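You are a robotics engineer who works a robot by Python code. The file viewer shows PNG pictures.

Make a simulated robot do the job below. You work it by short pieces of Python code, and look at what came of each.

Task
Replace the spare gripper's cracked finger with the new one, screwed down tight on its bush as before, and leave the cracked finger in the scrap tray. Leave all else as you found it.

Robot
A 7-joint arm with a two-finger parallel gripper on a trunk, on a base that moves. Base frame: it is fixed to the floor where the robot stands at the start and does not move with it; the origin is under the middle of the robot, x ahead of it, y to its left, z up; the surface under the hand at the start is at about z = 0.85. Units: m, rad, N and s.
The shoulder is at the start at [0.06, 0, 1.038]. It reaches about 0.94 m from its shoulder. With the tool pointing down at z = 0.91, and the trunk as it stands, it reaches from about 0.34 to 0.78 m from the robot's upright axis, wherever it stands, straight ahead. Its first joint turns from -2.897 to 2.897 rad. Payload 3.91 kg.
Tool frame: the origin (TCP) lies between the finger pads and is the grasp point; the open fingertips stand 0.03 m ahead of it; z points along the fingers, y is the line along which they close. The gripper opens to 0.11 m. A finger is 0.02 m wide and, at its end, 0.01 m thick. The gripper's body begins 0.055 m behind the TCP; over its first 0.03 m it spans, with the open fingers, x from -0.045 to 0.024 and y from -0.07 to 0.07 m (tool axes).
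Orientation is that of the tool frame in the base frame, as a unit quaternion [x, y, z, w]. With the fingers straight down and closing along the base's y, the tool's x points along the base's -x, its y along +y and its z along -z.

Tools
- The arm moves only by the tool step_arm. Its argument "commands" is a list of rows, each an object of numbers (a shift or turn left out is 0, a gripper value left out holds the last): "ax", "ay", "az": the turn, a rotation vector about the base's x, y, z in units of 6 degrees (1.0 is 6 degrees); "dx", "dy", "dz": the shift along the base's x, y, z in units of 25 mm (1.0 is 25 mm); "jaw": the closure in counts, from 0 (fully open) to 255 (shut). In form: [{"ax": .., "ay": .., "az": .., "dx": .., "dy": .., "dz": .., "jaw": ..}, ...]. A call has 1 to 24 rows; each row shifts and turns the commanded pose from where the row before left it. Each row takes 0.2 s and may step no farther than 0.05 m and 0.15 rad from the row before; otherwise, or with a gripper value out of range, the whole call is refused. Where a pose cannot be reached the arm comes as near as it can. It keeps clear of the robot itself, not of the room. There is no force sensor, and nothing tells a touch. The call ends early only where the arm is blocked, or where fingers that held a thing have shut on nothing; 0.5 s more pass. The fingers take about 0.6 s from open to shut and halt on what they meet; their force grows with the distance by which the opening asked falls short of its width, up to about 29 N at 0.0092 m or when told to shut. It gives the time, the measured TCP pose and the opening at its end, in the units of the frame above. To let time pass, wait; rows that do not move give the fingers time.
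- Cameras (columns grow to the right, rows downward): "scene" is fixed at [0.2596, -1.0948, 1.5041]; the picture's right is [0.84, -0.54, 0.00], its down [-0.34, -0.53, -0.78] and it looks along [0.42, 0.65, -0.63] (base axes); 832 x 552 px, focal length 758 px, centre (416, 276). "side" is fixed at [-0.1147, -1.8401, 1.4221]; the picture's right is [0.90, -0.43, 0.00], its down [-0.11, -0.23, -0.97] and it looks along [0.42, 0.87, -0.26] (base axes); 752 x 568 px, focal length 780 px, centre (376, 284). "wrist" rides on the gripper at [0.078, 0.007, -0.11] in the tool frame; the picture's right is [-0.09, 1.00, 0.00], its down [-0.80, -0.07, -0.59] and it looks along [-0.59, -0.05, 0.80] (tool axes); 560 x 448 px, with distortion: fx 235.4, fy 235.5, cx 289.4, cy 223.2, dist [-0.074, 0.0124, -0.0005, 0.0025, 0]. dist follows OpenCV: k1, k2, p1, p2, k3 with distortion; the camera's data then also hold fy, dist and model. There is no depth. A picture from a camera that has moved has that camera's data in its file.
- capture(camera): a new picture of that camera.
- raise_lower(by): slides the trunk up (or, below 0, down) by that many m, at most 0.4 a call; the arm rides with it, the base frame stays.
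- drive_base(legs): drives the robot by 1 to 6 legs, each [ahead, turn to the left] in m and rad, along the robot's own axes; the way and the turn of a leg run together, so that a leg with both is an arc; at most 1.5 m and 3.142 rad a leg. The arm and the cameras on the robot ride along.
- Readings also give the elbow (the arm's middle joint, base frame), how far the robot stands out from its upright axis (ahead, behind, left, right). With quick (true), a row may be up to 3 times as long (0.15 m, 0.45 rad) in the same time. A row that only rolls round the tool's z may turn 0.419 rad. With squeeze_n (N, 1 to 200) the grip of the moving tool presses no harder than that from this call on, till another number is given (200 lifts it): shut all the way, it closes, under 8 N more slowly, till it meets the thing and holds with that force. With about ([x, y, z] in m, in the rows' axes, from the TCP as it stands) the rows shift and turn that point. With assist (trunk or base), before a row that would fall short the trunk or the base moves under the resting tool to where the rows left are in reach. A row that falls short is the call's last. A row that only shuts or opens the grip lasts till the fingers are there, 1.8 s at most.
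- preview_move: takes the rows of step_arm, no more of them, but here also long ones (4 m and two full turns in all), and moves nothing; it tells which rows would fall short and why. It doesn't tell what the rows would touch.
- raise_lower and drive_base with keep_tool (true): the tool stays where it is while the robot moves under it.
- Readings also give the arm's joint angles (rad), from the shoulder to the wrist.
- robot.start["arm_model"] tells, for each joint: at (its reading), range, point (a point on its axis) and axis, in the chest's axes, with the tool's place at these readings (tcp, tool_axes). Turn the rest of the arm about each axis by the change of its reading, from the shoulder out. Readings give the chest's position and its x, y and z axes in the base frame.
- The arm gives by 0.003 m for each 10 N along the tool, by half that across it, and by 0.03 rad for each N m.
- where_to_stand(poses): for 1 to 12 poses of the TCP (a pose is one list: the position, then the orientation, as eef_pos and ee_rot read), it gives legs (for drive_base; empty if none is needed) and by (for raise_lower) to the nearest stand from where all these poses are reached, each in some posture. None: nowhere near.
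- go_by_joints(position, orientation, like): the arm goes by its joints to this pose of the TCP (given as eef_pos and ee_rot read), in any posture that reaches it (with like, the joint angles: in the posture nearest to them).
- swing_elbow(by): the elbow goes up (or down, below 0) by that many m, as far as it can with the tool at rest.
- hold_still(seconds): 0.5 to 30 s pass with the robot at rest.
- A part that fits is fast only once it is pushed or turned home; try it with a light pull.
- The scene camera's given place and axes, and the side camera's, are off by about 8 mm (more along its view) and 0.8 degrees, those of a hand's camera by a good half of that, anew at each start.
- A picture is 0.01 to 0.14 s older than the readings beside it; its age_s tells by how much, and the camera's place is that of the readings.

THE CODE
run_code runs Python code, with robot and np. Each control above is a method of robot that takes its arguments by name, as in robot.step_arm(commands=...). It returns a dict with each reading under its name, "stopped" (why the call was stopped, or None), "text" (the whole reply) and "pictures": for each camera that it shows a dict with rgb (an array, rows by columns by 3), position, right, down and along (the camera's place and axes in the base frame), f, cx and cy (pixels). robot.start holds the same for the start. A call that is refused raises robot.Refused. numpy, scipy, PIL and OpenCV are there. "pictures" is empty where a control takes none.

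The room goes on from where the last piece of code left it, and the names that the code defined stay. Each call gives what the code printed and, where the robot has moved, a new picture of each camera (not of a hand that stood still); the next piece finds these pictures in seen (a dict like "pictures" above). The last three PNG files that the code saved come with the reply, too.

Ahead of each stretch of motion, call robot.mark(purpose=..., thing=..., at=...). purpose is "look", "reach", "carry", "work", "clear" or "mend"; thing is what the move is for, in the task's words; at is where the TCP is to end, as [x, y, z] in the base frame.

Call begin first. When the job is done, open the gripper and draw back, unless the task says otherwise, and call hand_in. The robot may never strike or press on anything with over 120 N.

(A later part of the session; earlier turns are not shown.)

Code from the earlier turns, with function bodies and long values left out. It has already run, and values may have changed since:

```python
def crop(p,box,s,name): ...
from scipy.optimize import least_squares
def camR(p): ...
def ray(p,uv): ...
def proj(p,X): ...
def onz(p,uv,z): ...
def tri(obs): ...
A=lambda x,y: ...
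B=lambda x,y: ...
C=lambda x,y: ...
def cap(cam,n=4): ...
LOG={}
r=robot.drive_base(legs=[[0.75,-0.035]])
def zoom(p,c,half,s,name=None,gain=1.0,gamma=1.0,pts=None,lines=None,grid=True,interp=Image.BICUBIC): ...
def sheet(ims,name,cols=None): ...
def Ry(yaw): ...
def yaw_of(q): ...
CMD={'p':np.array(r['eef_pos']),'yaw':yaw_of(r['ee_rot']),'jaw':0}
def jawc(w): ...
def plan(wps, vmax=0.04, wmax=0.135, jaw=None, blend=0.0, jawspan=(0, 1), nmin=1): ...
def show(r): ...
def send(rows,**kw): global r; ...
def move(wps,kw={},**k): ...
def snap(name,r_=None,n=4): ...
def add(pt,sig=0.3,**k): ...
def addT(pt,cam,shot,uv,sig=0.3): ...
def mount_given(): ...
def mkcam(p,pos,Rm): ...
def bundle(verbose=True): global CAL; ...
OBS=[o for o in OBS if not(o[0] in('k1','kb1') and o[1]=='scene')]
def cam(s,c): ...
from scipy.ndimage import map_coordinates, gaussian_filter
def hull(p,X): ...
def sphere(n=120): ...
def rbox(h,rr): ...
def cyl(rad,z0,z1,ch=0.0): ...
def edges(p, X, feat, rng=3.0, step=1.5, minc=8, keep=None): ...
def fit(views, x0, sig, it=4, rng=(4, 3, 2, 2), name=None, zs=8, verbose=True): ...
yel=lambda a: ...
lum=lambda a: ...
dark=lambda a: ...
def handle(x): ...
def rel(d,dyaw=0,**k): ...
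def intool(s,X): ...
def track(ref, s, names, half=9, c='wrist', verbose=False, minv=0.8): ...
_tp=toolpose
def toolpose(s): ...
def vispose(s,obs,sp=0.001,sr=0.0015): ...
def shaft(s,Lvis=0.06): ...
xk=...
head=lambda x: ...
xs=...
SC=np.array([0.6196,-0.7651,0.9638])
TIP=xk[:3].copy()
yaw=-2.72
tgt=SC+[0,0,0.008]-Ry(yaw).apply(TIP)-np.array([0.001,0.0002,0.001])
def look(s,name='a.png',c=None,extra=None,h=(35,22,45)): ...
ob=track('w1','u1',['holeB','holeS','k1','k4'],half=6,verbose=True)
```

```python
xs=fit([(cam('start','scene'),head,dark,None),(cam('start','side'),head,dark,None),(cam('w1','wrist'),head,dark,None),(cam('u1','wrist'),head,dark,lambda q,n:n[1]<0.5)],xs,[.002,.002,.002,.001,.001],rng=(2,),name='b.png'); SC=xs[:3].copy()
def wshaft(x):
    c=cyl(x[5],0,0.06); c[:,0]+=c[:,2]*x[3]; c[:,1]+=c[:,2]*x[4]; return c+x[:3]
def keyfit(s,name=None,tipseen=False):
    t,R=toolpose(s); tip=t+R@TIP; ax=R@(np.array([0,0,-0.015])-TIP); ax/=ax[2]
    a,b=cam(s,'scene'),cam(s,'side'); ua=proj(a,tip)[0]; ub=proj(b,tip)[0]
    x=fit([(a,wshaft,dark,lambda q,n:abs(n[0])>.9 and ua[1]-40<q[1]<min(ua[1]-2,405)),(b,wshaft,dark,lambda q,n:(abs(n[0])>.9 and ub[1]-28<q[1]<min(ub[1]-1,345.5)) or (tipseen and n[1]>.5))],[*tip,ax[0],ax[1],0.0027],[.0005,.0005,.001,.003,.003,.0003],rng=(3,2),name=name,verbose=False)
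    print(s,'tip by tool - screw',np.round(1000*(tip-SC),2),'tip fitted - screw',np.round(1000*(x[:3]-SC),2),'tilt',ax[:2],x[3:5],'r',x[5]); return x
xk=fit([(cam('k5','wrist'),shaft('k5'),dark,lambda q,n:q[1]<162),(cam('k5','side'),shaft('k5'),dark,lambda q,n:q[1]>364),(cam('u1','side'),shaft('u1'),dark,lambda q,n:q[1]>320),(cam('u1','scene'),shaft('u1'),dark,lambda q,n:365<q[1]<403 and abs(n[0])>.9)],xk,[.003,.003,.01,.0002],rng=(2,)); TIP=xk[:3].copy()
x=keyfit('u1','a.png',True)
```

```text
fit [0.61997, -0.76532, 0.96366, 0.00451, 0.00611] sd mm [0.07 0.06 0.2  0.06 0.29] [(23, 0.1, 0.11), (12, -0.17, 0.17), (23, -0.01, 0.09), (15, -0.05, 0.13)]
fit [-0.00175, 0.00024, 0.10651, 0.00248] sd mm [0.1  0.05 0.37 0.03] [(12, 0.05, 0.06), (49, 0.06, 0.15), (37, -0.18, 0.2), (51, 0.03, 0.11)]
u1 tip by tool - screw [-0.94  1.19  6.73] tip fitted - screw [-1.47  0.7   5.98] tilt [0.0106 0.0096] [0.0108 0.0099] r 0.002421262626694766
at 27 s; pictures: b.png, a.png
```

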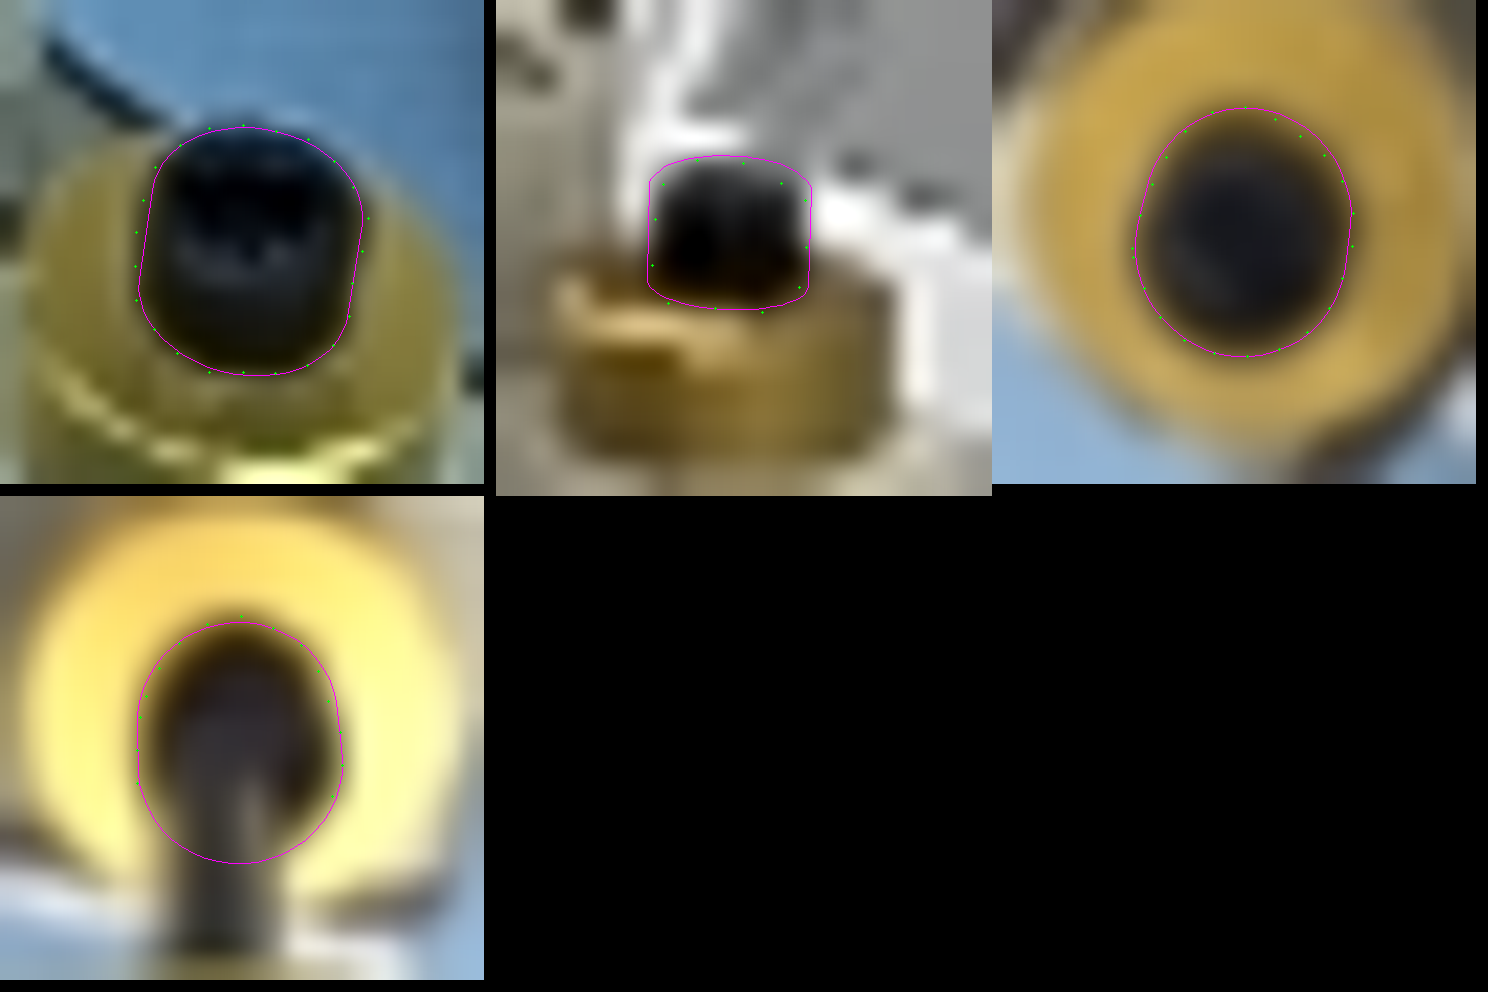

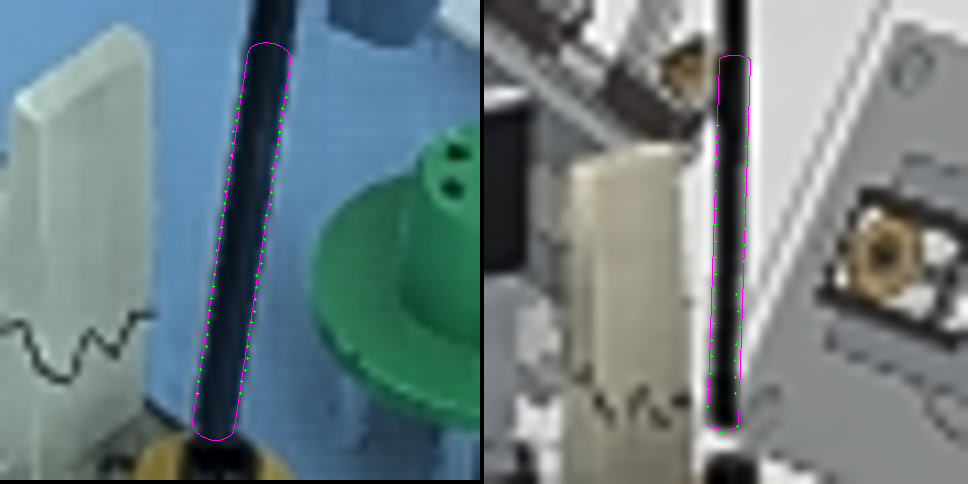

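```python
rel([0.0011,-0.0011,-0.0048]); L=snap('u2')
LM=['c3','c4','c1','c2','holeB','holeS','k1','k4','k2','khole','s1','s2','s3','green','b1','b2','b3','b4']
def vp(s,ref,names=None,**k): return vispose(s,track(ref,s,names or [n for n in LM if any(o[0]==n and o[2]==ref for o in OBS)],half=7,minv=0.93,**k))
vp('u2','u1'); x=keyfit('u2'); look('u2')
```

```text
t 27.4 stop None pos [0.6217, -0.7652, 1.0718] err mm [ 0.7  0.2 -0.1] yaw -2.714 (cmd -2.720) z-axis [ 0.0024 -0.0015] w 0.0161 q [-1.503, 0.333, 0.002, 1.656, -0.003, 1.152, 2.784] chest [0.1198, -0.7381, 1.0372]
vis u2 11 pts corr [-0.5  0.1  0.7  0.8  0.  -0.1] pos [ 0.6222 -0.7641  1.0724] minus cmd [1.2 1.3 0.5] zax [ 0.0018 -0.0012] cost 2.2
u2 tip by tool - screw [0.89 0.14 2.27] tip fitted - screw [ 0.4  -0.32  2.29] tilt [0.0105 0.0091] [0.0105 0.0091] r 0.002451293312961067
at 27 s; pictures: scene, wrist, side, a.png
```

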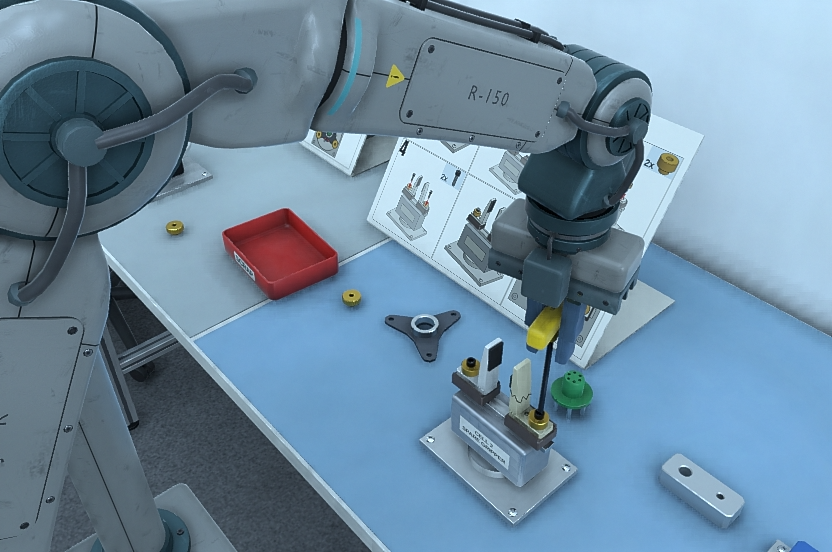

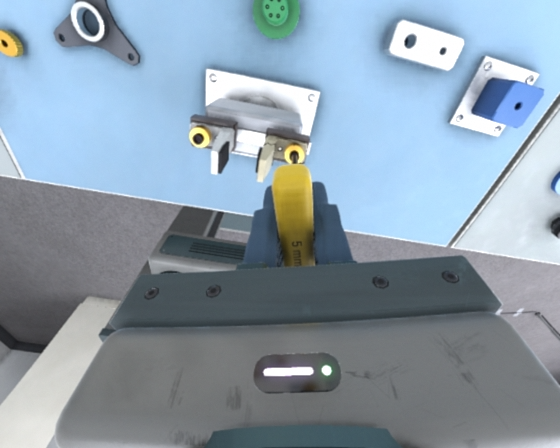

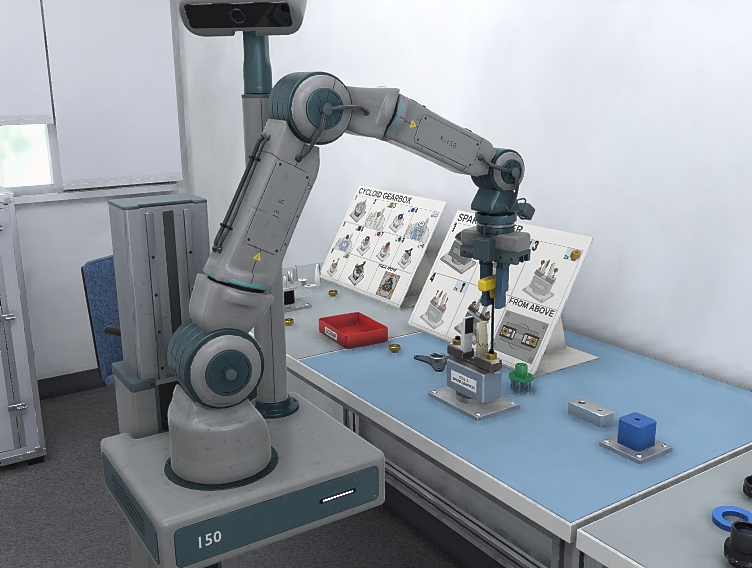

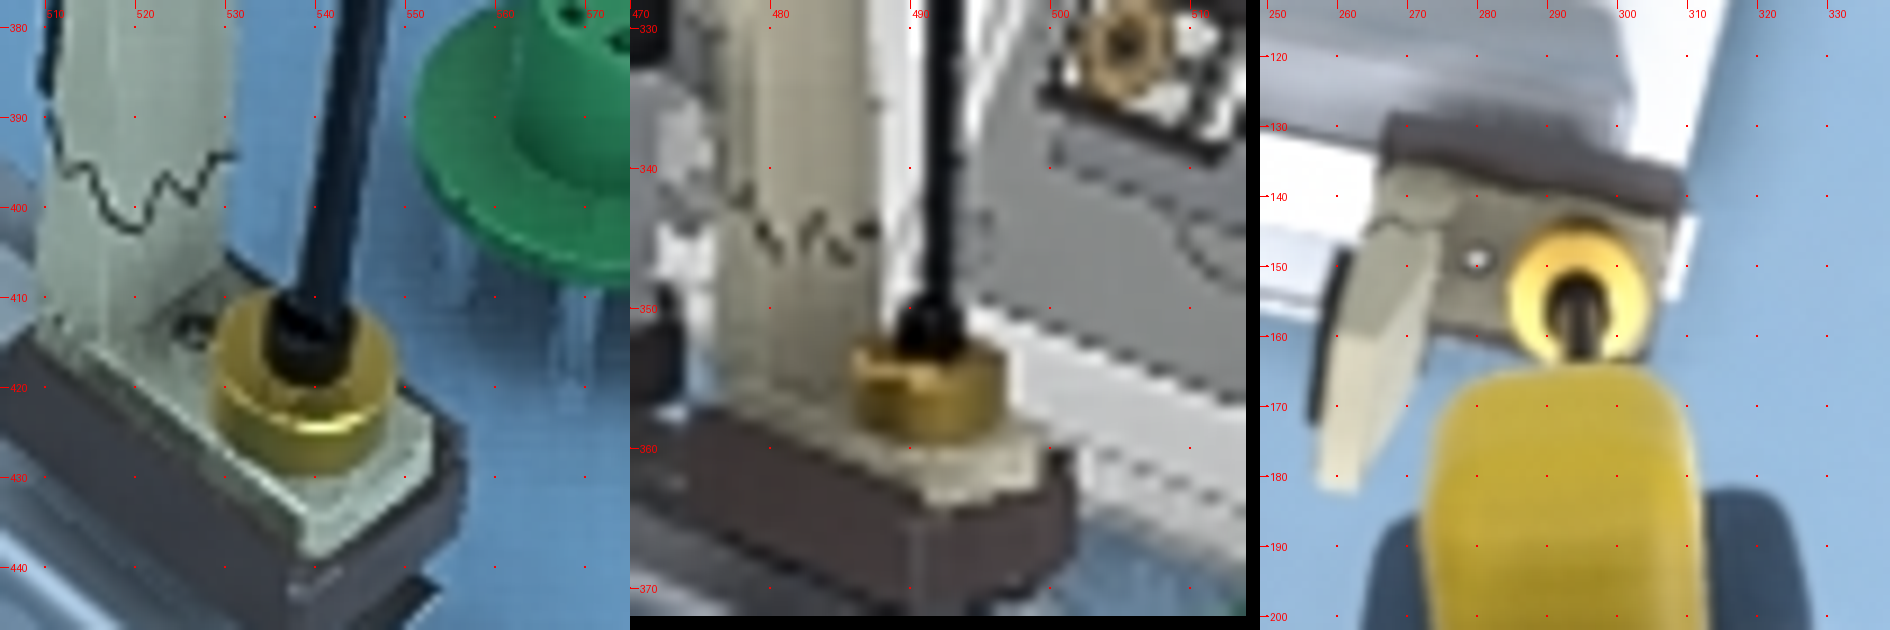

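```python
def shift2d(a,b,c,h,guess=(0,0)):
    Fa,Fb=gaussian_filter(lum(a['rgbf']),0.8),gaussian_filter(lum(b['rgbf']),0.8); x,y=int(c[0]),int(c[1]); hx,hy=(h,h) if np.isscalar(h) else h
    g=np.mgrid[y-hy:y+hy+1,x-hx:x+hx+1]; T=Fa[g[0],g[1]]
    so=least_squares(lambda d:(d[2]*map_coordinates(Fb,[g[0]+d[1],g[1]+d[0]],order=3,output=float)-T).ravel(),[guess[0]+.01,guess[1]+.01,1],diff_step=None,x_scale=1,loss='soft_l1',f_scale=5)
    return so.x[:2]
def wristshift(ref,s,up=0.205,h=(28,12)):
    W=toolpose(ref)[0]+[0,0,up]; W2=W+_tp(s)[0]-_tp(ref)[0]; ob=[]
    for k,hh in zip(('scene','side'),h):
        a,b=cam(ref,k),cam(s,k); Wk=W+0.035*(a['position']-W)/np.linalg.norm(a['position']-W); u=proj(a,Wk)[0]; d=shift2d(a,b,u,hh,proj(a,W2)[0]-u)
        J=np.stack([(proj(a,Wk+e*1e-4)[0]-u)/1e-4 for e in np.eye(3)],1); ob.append((J,d))
    d=np.linalg.lstsq(np.r_[ob[0][0],ob[1][0]],np.r_[ob[0][1],ob[1][1]],rcond=None)[0]
    print('wrist moved',ref,'->',s,np.round(d*1000,2),'cmd',np.round(1000*(LOG[s]['cmd']['p']-LOG[ref]['cmd']['p']),2)); return d
wristshift('u1','u2')
robot.mark(purpose='work',thing="cracked finger's screw",at=[0.621,-0.7645,1.067])
rel([-0.0004,0.0001,-0.005],nmin=2); L=snap('u3')
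vp('u3','u1'); x=keyfit('u3'); wristshift('u2','u3'); look('u3')
```

```text
wrist moved u1 -> u2 [ 2.39 -0.8  -4.38] cmd [ 1.1 -1.1 -4.8]
t 28.1 stop None pos [0.6217, -0.7641, 1.0694] err mm [1.1 1.2 2.5] yaw -2.714 (cmd -2.720) z-axis [-0.0015 -0.0024] w 0.0161 q [-1.501, 0.337, 0.003, 1.658, -0.003, 1.148, 2.784] chest [0.1194, -0.7382, 1.0373]
vis u3 11 pts corr [-0.3 -0.7  0.7  1.1  0.6  1.2] pos [ 0.6218 -0.7641  1.0702] minus cmd [1.2 1.1 3.3] zax [-0.0018 -0.0015] cost 3.0
u3 tip by tool - screw [0.15 0.08 0.04] tip fitted - screw [-0.55 -0.55  0.07] tilt [0.0141 0.0093] [0.0142 0.0094] r 0.0024507736104291663
wrist moved u2 -> u3 [ 0.08 -0.34 -2.15] cmd [-0.4  0.1 -5. ]
at 28 s; pictures: scene, wrist, side, a.png
```

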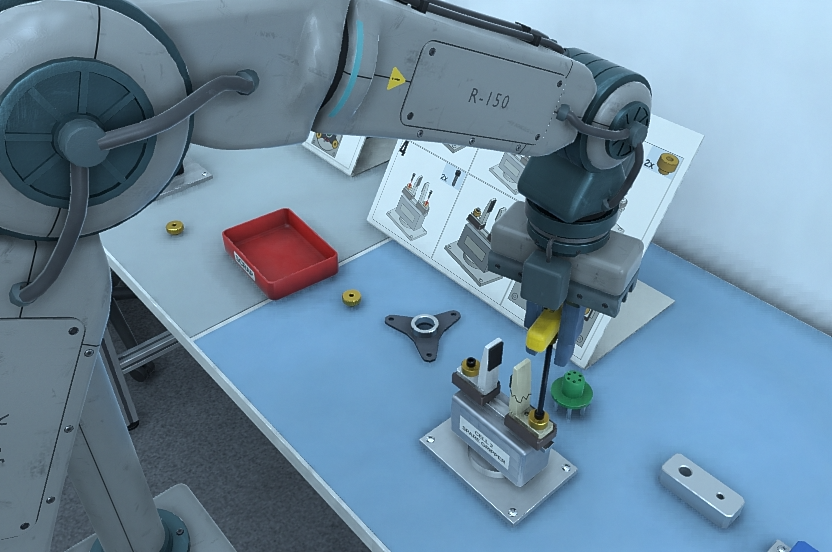

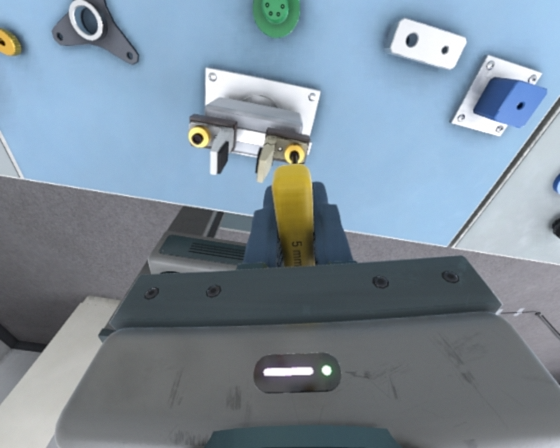

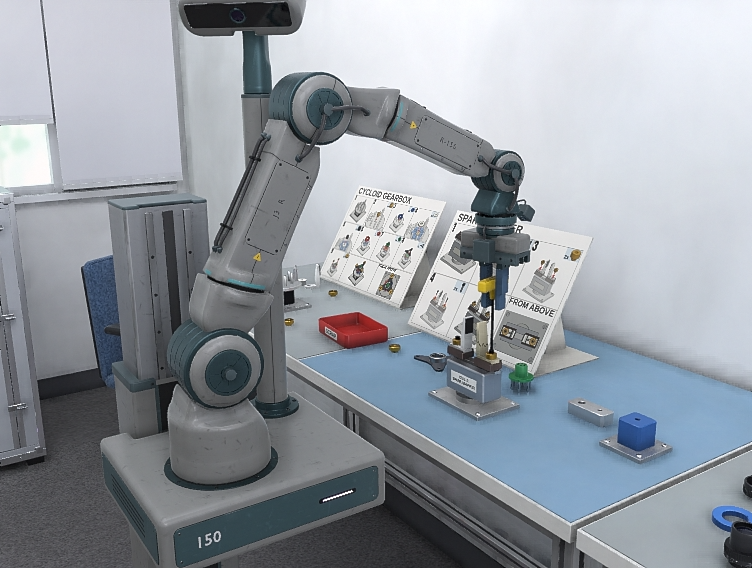

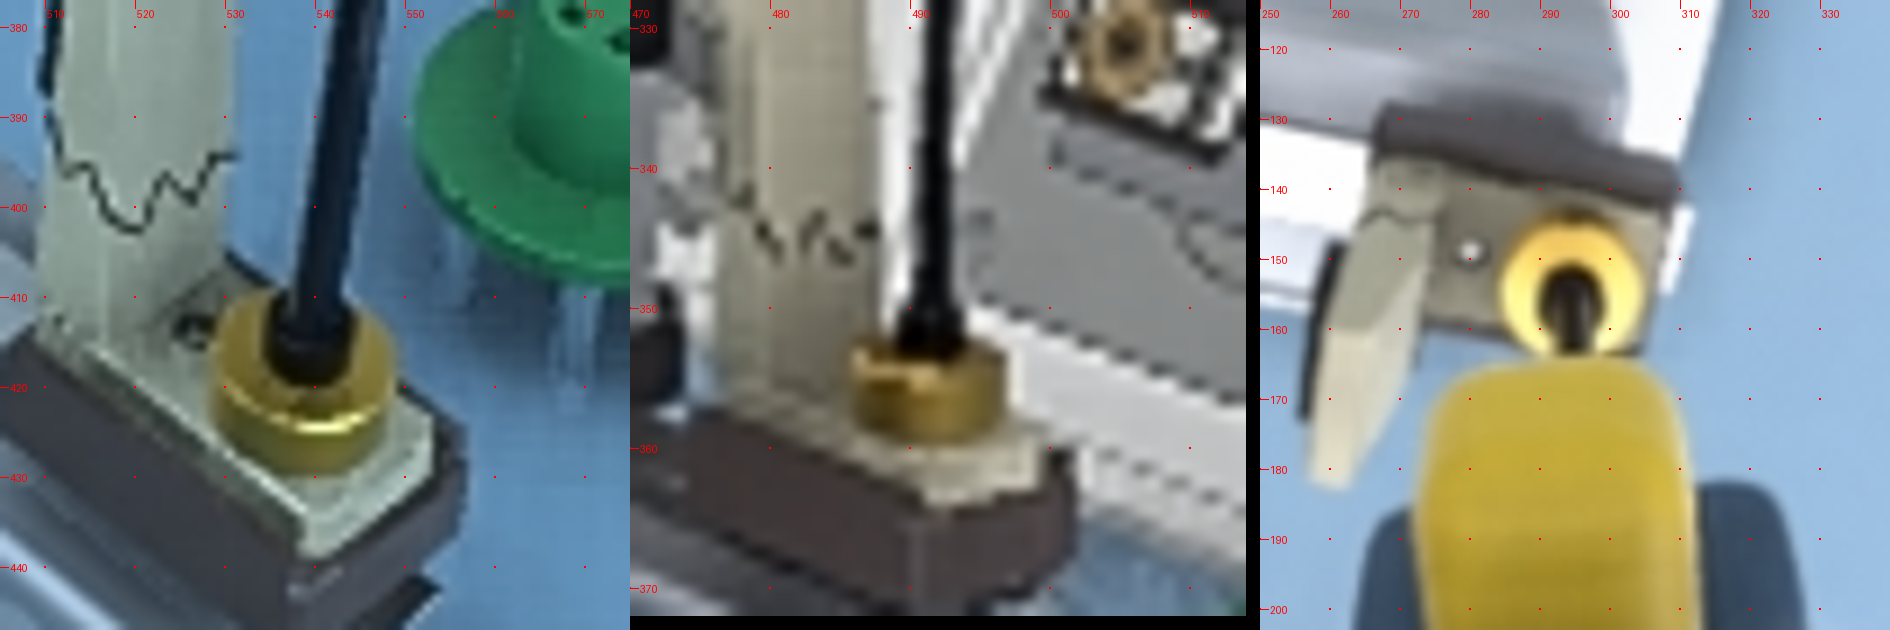

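```python
def turnrows(a,step=0.12,dz=0.0,dxy=(0,0),ease=True):
    n=max(1,int(np.ceil(abs(a)/step+(0.9 if ease and abs(a)>3*step else 0)))); w=np.ones(n)
    if ease and abs(a)>3*step: w[0]=w[-1]=0.55
    w/=w.sum(); y=CMD['yaw']; rows=[]
    for f in w:
        d=-(Ry(y+a*f).apply(TIP)-Ry(y).apply(TIP))+f*np.array([dxy[0],dxy[1],dz]); y+=a*f
        rows.append({'dx':float(d[0]/.025),'dy':float(d[1]/.025),'dz':float(d[2]/.025),'az':float(np.degrees(a*f)/6)})
    return rows
for i in range(4):
    send(turnrows(0.27,0.09,ease=False)); s='u4_%d'%i; snap(s,n=2); d=wristshift('u3',s); keyfit(s)
    if d[2]<-0.0012: break
look(s)
```

```text
t 29.4 stop None pos [0.6212, -0.764, 1.0667] err mm [ 0.9  0.9 -0.2] yaw -2.447 (cmd -2.450) z-axis [-0.0056 -0.002 ] w 0.0161 q [-1.464, 0.339, 0.049, 1.663, -0.017, 1.145, 2.532] chest [0.1197, -0.7382, 1.0372]
wrist moved u3 -> u4_0 [ 0.51 -0.88 -1.93] cmd [-0.3   0.37  0.  ]
u4_0 tip by tool - screw [ 0.34  0.19 -3.69] tip fitted - screw [ 0.03 -0.05 -3.67] tilt [0.014  0.0117] [0.0145 0.0125] r 0.0027091547037557773
at 29 s; pictures: scene, wrist, side, a.png
```

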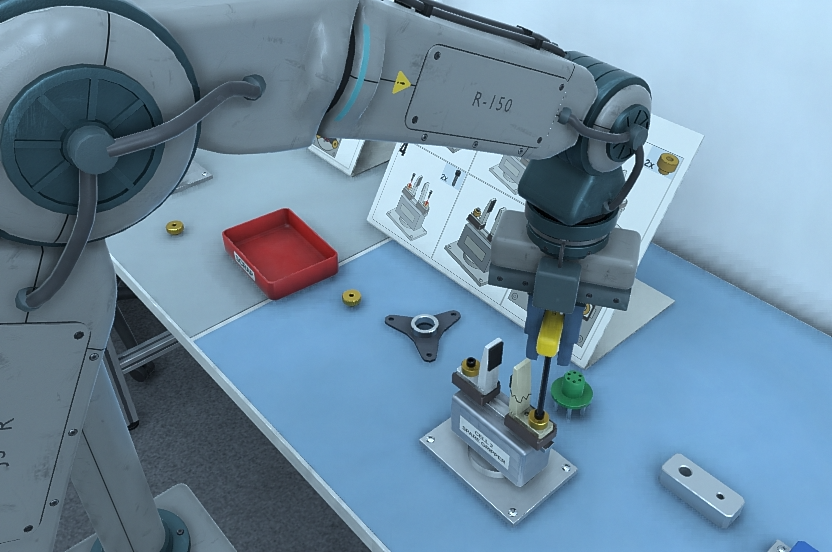

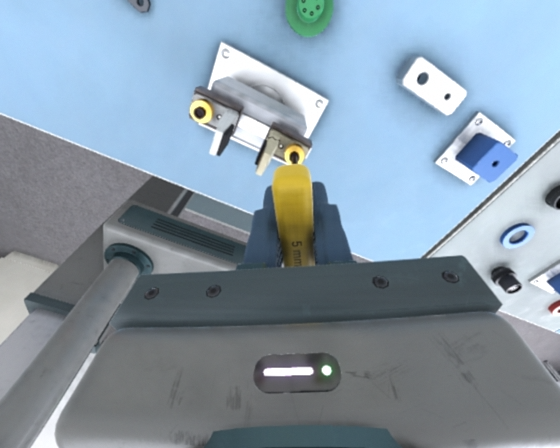

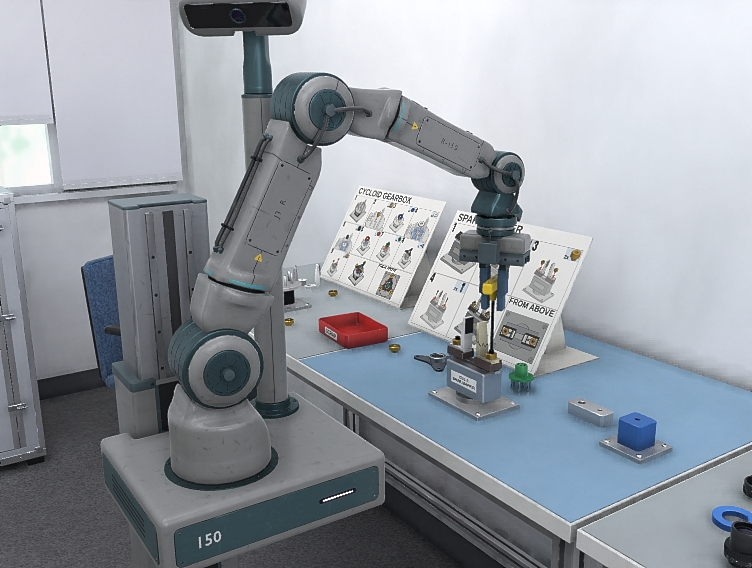

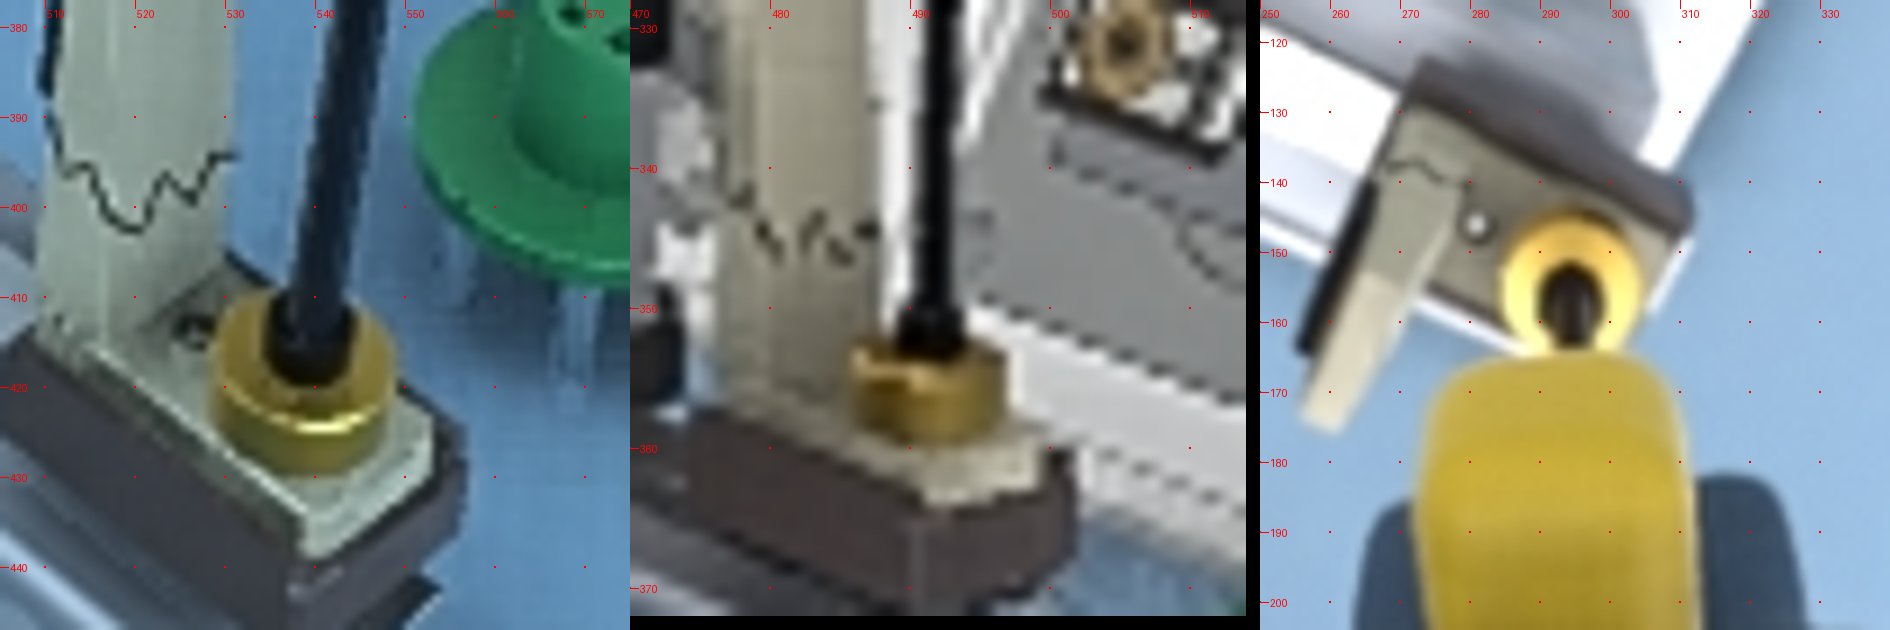

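```python
vp('u4_0','u1'); keyfit('u4_0')
send(turnrows(0.1,0.1,dz=-0.0012)+turnrows(0.6,0.1,ease=False)); s='u5'; snap(s); vp(s,'u1'); keyfit(s); look(s)
print(shift2d(LOG['u1']['wrist'],LOG[s]['wrist'],(296,248),(8,10)))
```

```text
vis u4_0 10 pts corr [-0.1 -0.3  1.5  1.2 -0.2 -0.9] pos [ 0.6218 -0.764   1.068 ] minus cmd [1.6 0.9 1.1] zax [-0.004   0.0002] cost 4.0
u4_0 tip by tool - screw [ 0.23  0.06 -2.2 ] tip fitted - screw [-0.05 -0.13 -2.17] tilt [0.0138 0.0105] [0.0144 0.0114] r 0.002735194584722475
t 31.2 stop None pos [0.6193, -0.763, 1.0662] err mm [0.1 1.3 0.5] yaw -1.745 (cmd -1.750) z-axis [ 0.008  -0.0064] w 0.0161 q [-1.37, 0.332, 0.173, 1.679, -0.068, 1.129, 1.871] chest [0.1195, -0.7382, 1.0372]
vis u5 6 pts corr [-0.2  0.2 -0.1  0.3  0.2  0.1] pos [ 0.6195 -0.763   1.067 ] minus cmd [0.3 1.3 1.3] zax [ 0.0075 -0.0057] cost 5.1
u5 tip by tool - screw [ 0.28 -0.04 -3.17] tip fitted - screw [-1.4  -1.82 -3.15] tilt [-0.007   0.0202] [-0.007   0.0202] r 0.0024140153717543003
[-0.2063 -0.3347]
at 31 s; pictures: scene, wrist, side, a.png
```

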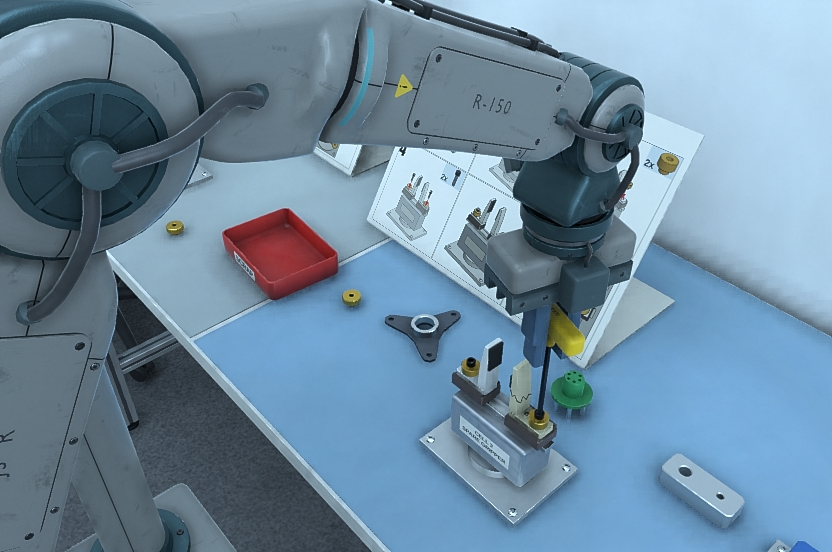

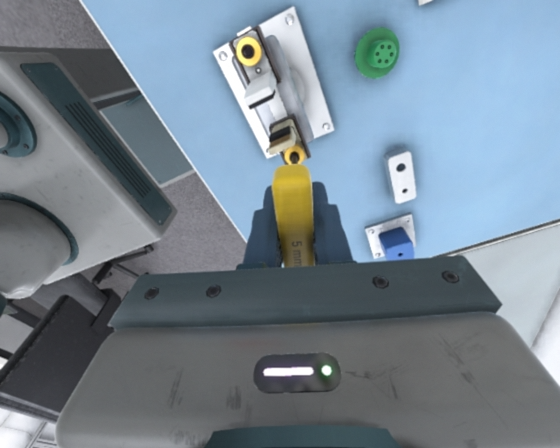

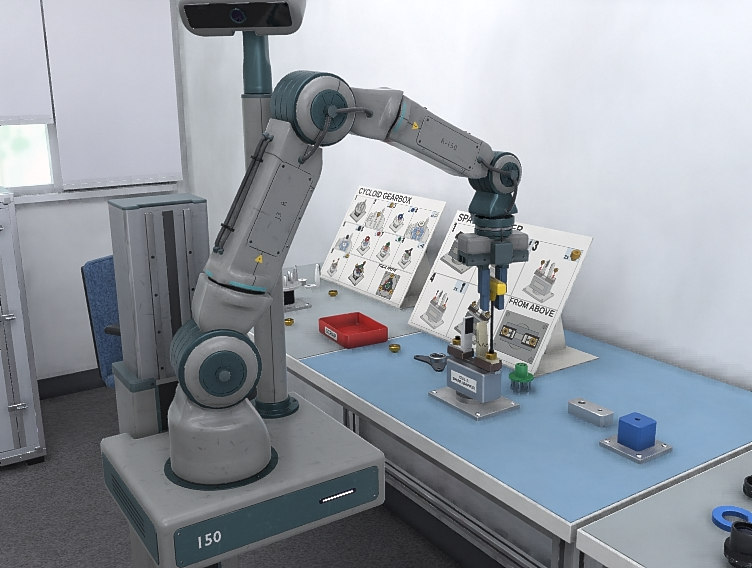

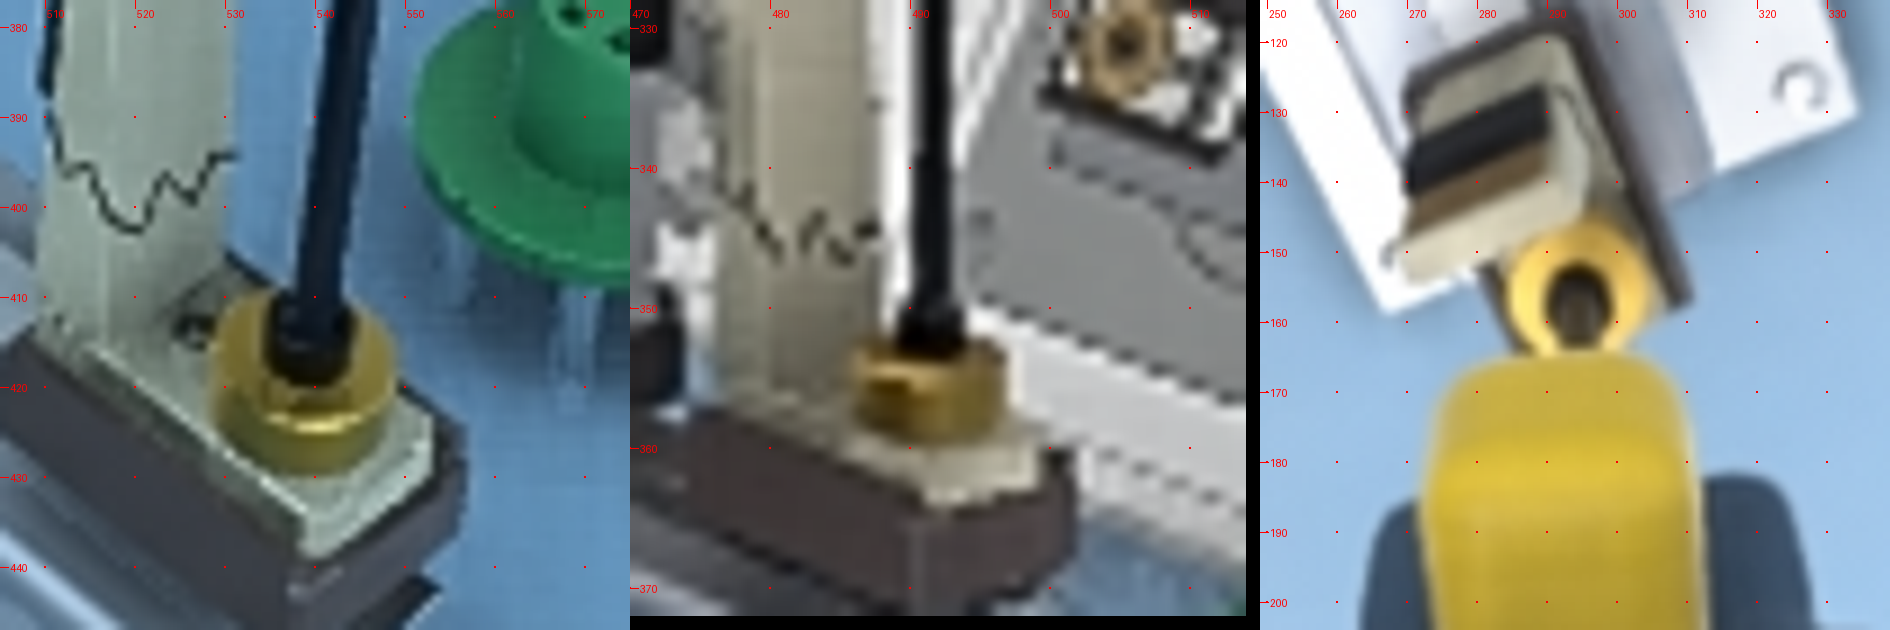

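```python
rows=turnrows(2.95-CMD['yaw'],0.145,dz=0.0007); print(len(rows))
send(rows[:17]); s='u6'; snap(s); vp(s,'w1'); keyfit(s)
if not r['stopped']:
    send(rows[17:]); s='u7'; snap(s); vp(s,'u1'); keyfit(s)
look('u6','a.png'); look(s,'b.png')
print(shift2d(LOG['u1']['wrist'],LOG[s]['wrist'],(296,248),(8,10)))
```

```text
34
t 35.0 stop None pos [0.6176, -0.7666, 1.0672] err mm [-0.2  0.7  1.1] yaw 0.606 (cmd 0.600) z-axis [-0.0026 -0.005 ] w 0.0161 q [-1.033, 0.382, 0.606, 1.674, -0.237, 1.162, -0.339] chest [0.1198, -0.7381, 1.0372]
vis u6 5 pts corr [ 0.4  0.8  0.5  0.3 -0.2 -0.9] pos [ 0.619  -0.7662  1.068 ] minus cmd [1.2 1.1 2. ] zax [-0.003  -0.0043] cost 2.1
u6 tip by tool - screw [-0.03 -0.17 -2.15] tip fitted - screw [-0.36 -0.33 -2.17] tilt [-0.0077 -0.0055] [-0.0079 -0.0058] r 0.0026025428241627123
t 38.8 stop None pos [0.6209, -0.7648, 1.069] err mm [0.  1.4 2.6] yaw 2.953 (cmd 2.950) z-axis [ 0.0018 -0.0022] w 0.0161 q [-0.717, 0.559, 1.112, 1.665, -0.525, 1.251, -2.449] chest [0.1194, -0.7382, 1.0373]
vis u7 4 pts corr [-0.3 -0.1 -0.4 -0.4  0.2  0. ] pos [ 0.6221 -0.7653  1.069 ] minus cmd [1.3 0.8 2.6] zax [ 0.0013 -0.0024] cost 0.5
u7 tip by tool - screw [ 0.53 -0.19 -1.17] tip fitted - screw [-0.19  0.34 -1.15] tilt [0.0133 0.0016] [0.0133 0.0023] r 0.002644890389667347
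[-0.0532  0.2593]
at 39 s; pictures: scene, wrist, side, a.png, b.png
```

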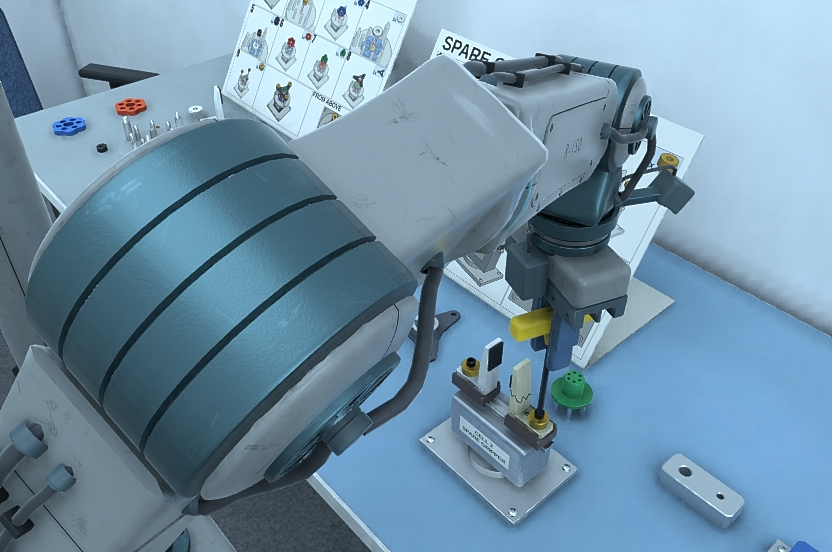

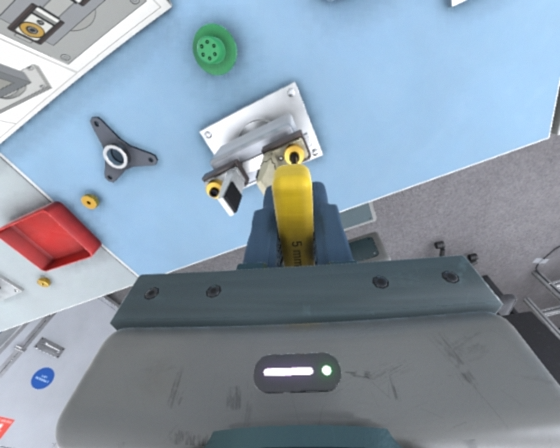

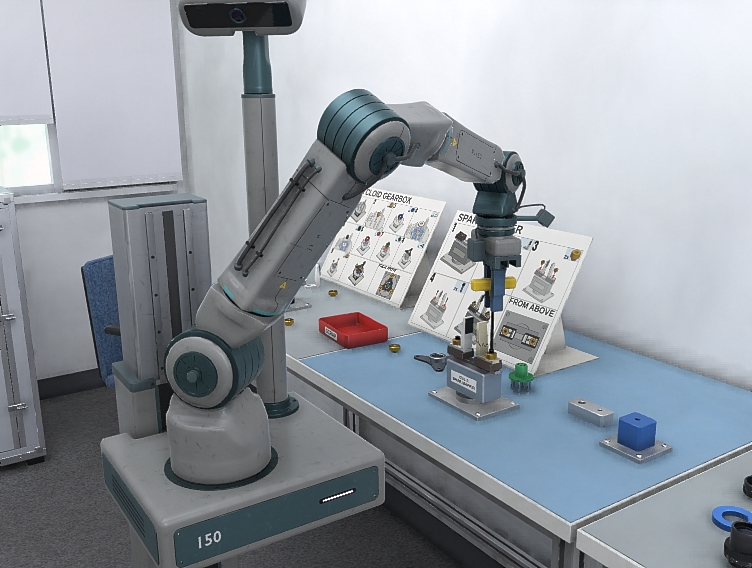

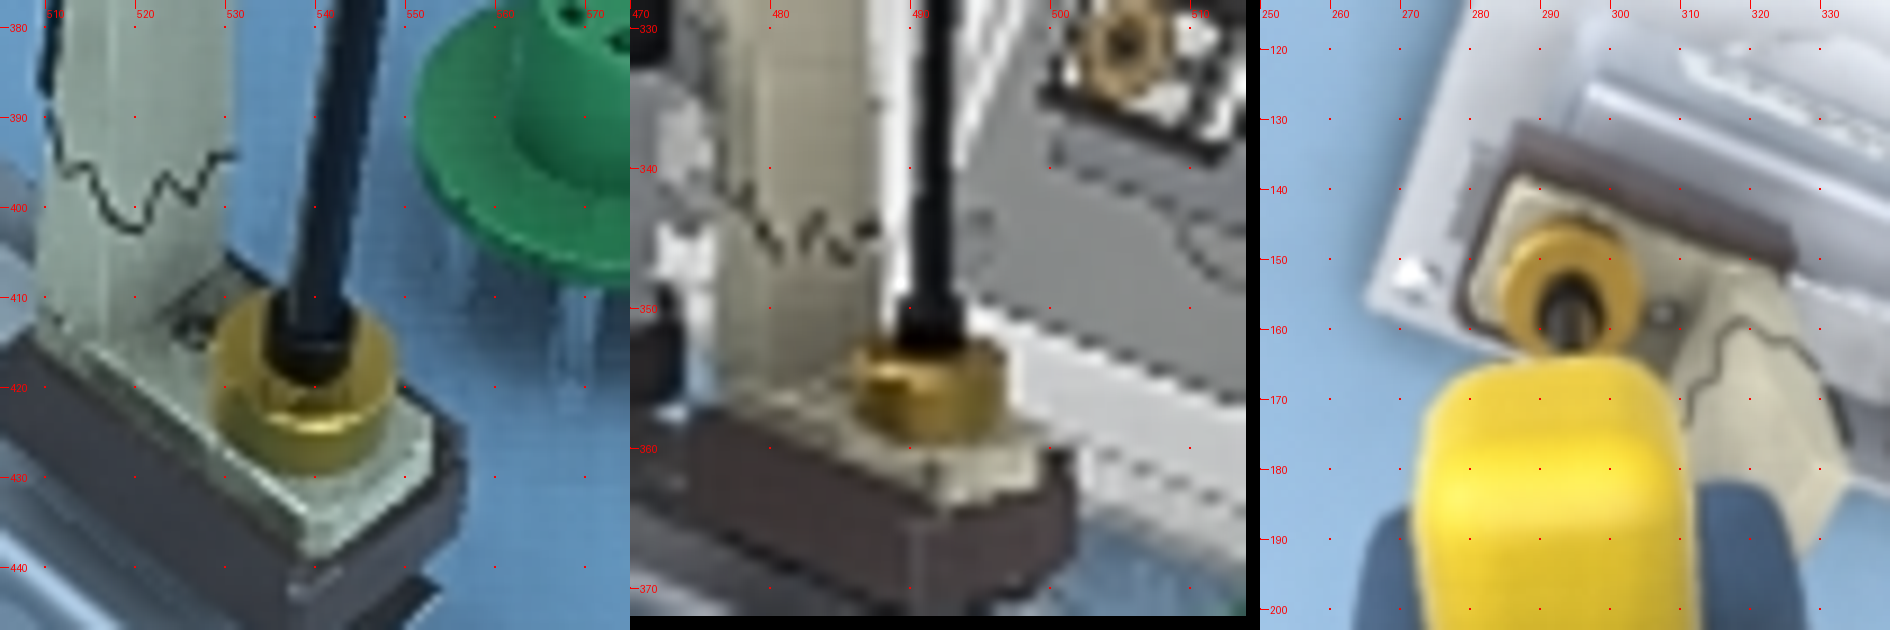

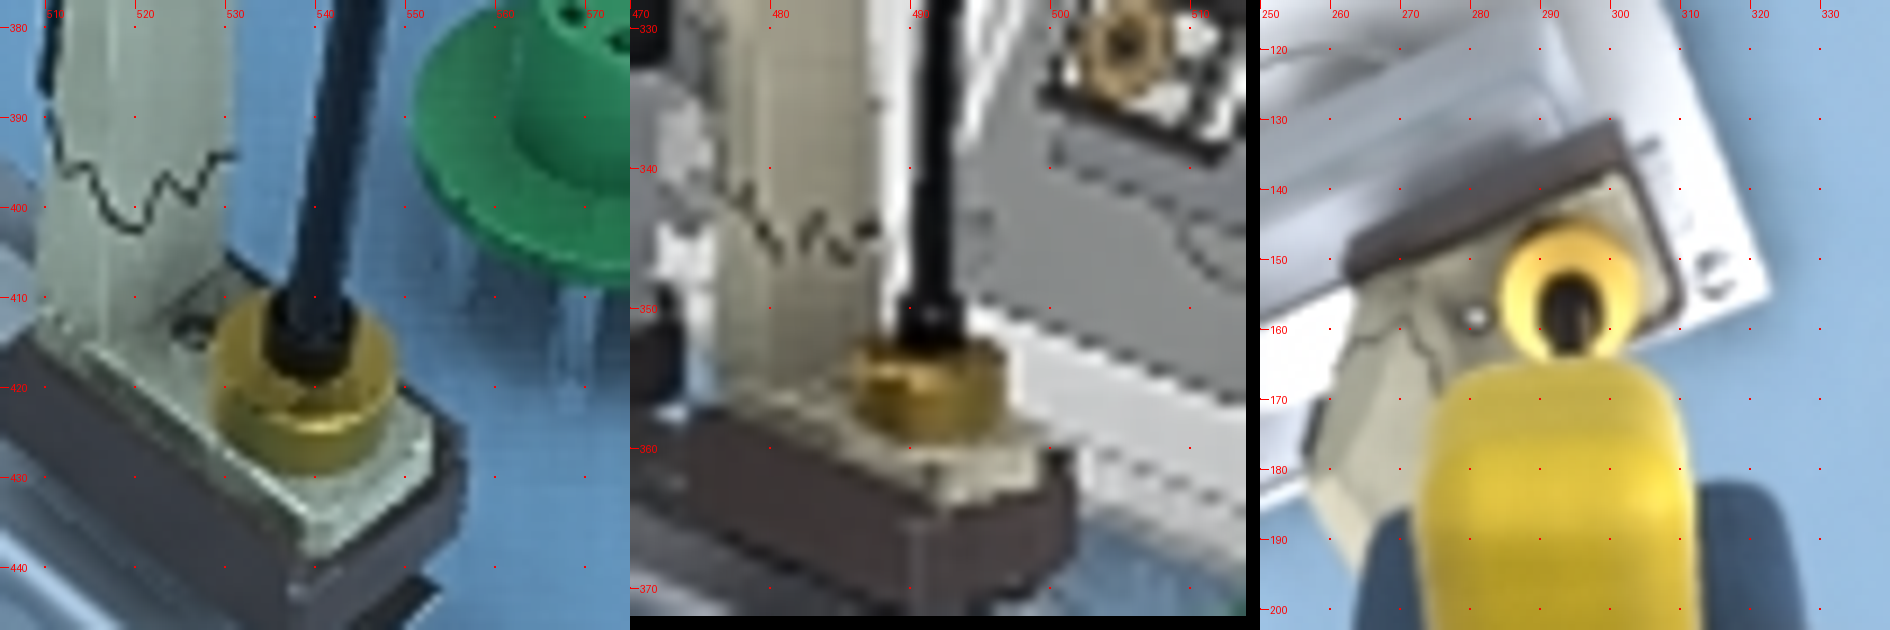

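```python
def headz(s,name=None):
    m=lambda x:head(np.r_[xs[:2]+x[:2],xs[2]+x[2],xs[3:]])
    o=[]
    for k in('scene','side'):
        x=fit([(cam(s,k),m,dark,lambda q,n:n[1]>0.3)],[0,0,RISE],[.0001,.0001,.003],rng=(2,),verbose=False); o.append(round(x[2]*1000,2))
    print(s,'head rise mm',o)
RISE=0.0005
for s in ['start','u3','u5','u6','u7']: headz(s)
for a in (0.45,0.55,0.65,0.8): print(a,robot.preview_move(commands=turnrows(a,0.14))['text'])
```

```text
start head rise mm [np.float64(-0.03), np.float64(-0.08)]
u3 head rise mm [np.float64(-0.04), np.float64(-0.11)]
u5 head rise mm [np.float64(-0.04), np.float64(0.02)]
u6 head rise mm [np.float64(0.24), np.float64(0.12)]
u7 head rise mm [np.float64(0.61), np.float64(0.23)]
0.45 every row is in reach
0.55 every row is in reach
0.65 every row is in reach
0.8 every row is in reach
at 39 s; pictures: scene, wrist, side
```

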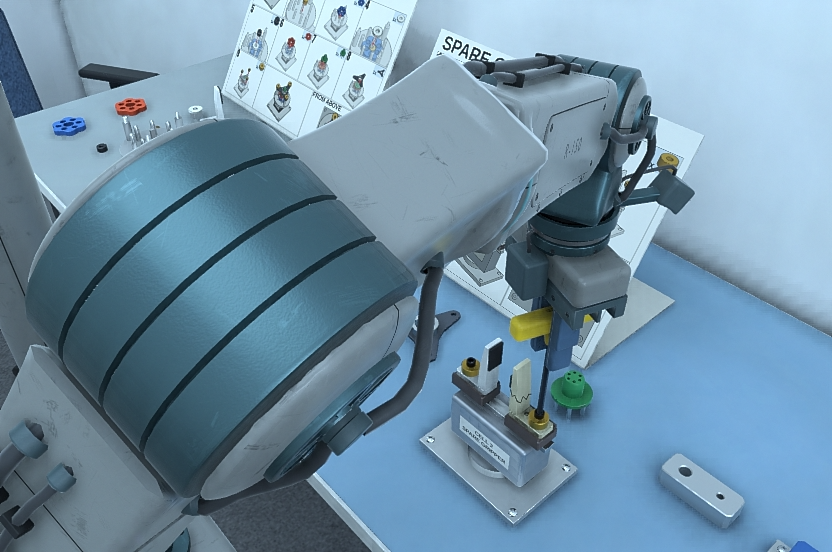

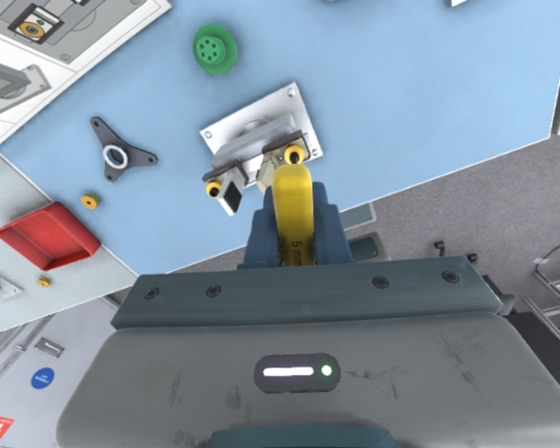

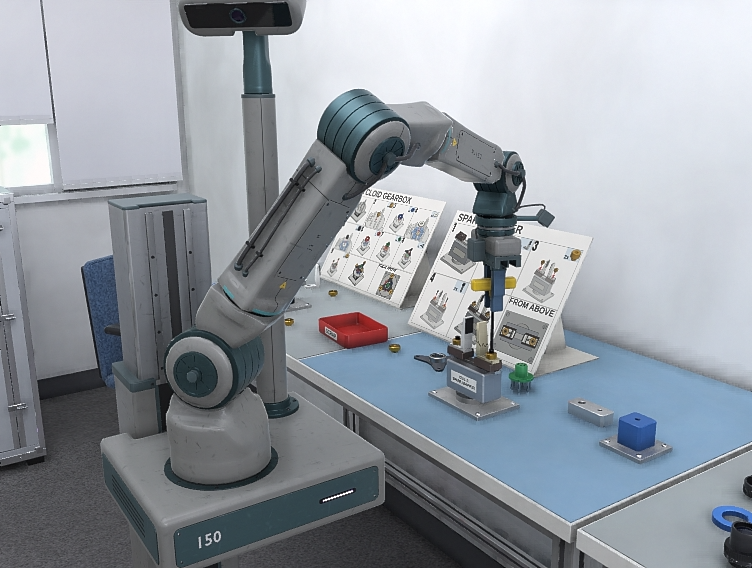

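```python
send(turnrows(3.6-CMD['yaw'],0.14,dz=-0.0005)); snap('u8',n=2); vp('u8','u1'); keyfit('u8'); print(r['elbow'])
if not r['stopped']:
    def rolls(a,step=0.4):
        n=int(np.ceil(abs(a)/step+0.9)); w=np.ones(n); w[0]=w[-1]=.55; w/=w.sum(); return [{'az':float(np.degrees(a*f)/6)} for f in w]
    try: send([{'dz':0.14},{'dz':0.14},{}]+rolls(-2*np.pi-0.04))
    except robot.Refused as e: print(e)
    s='u9'; snap(s); vp(s,'u1'); keyfit(s); RISE=0.001; headz(s); look(s)
```

```text
t 40.5 stop None pos [0.6209, -0.7653, 1.067] err mm [ 0.3 -0.2  1.1] yaw -2.682 (cmd 3.600) z-axis [0. 0.] w 0.0161 q [-0.63, 0.698, 1.332, 1.665, -0.696, 1.344, -2.964] chest [0.1194, -0.7382, 1.0367]
vis u8 11 pts corr [-0.3 -0.2  1.   1.4 -0.2  1.2] pos [ 0.6217 -0.7644  1.0686] minus cmd [1.1 0.8 2.7] zax [0.0019 0.0017] cost 4.5
u8 tip by tool - screw [ 0.42  0.15 -1.56] tip fitted - screw [-0.36 -0.5  -1.53] tilt [0.0101 0.0065] [0.0102 0.0066] r 0.0024663867320755374
[0.3284, -0.9544, 1.324]
t 45.1 stop None pos [0.6216, -0.7647, 1.0732] err mm [1.  0.4 0.3] yaw -2.716 (cmd -2.723) z-axis [0.0031 0.0048] w 0.0161 q [-1.424, 0.332, 0.096, 1.658, -0.03, 1.15, 2.805] chest [0.1198, -0.7382, 1.0372]
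vis u9 11 pts corr [-0.4 -0.2  0.   0.1 -0.2  1.6] pos [ 0.6216 -0.7648  1.073 ] minus cmd [1.1 0.3 0.1] zax [0.0024 0.0044] cost 4.3
u9 tip by tool - screw [0.42 0.06 2.79] tip fitted - screw [-0.5  -0.71  2.8 ] tilt [0.0099 0.0034] [0.0099 0.0034] r 0.002451161063780794
u9 head rise mm [np.float64(0.74), np.float64(0.27)]
at 45 s; pictures: scene, wrist, side, a.png
```

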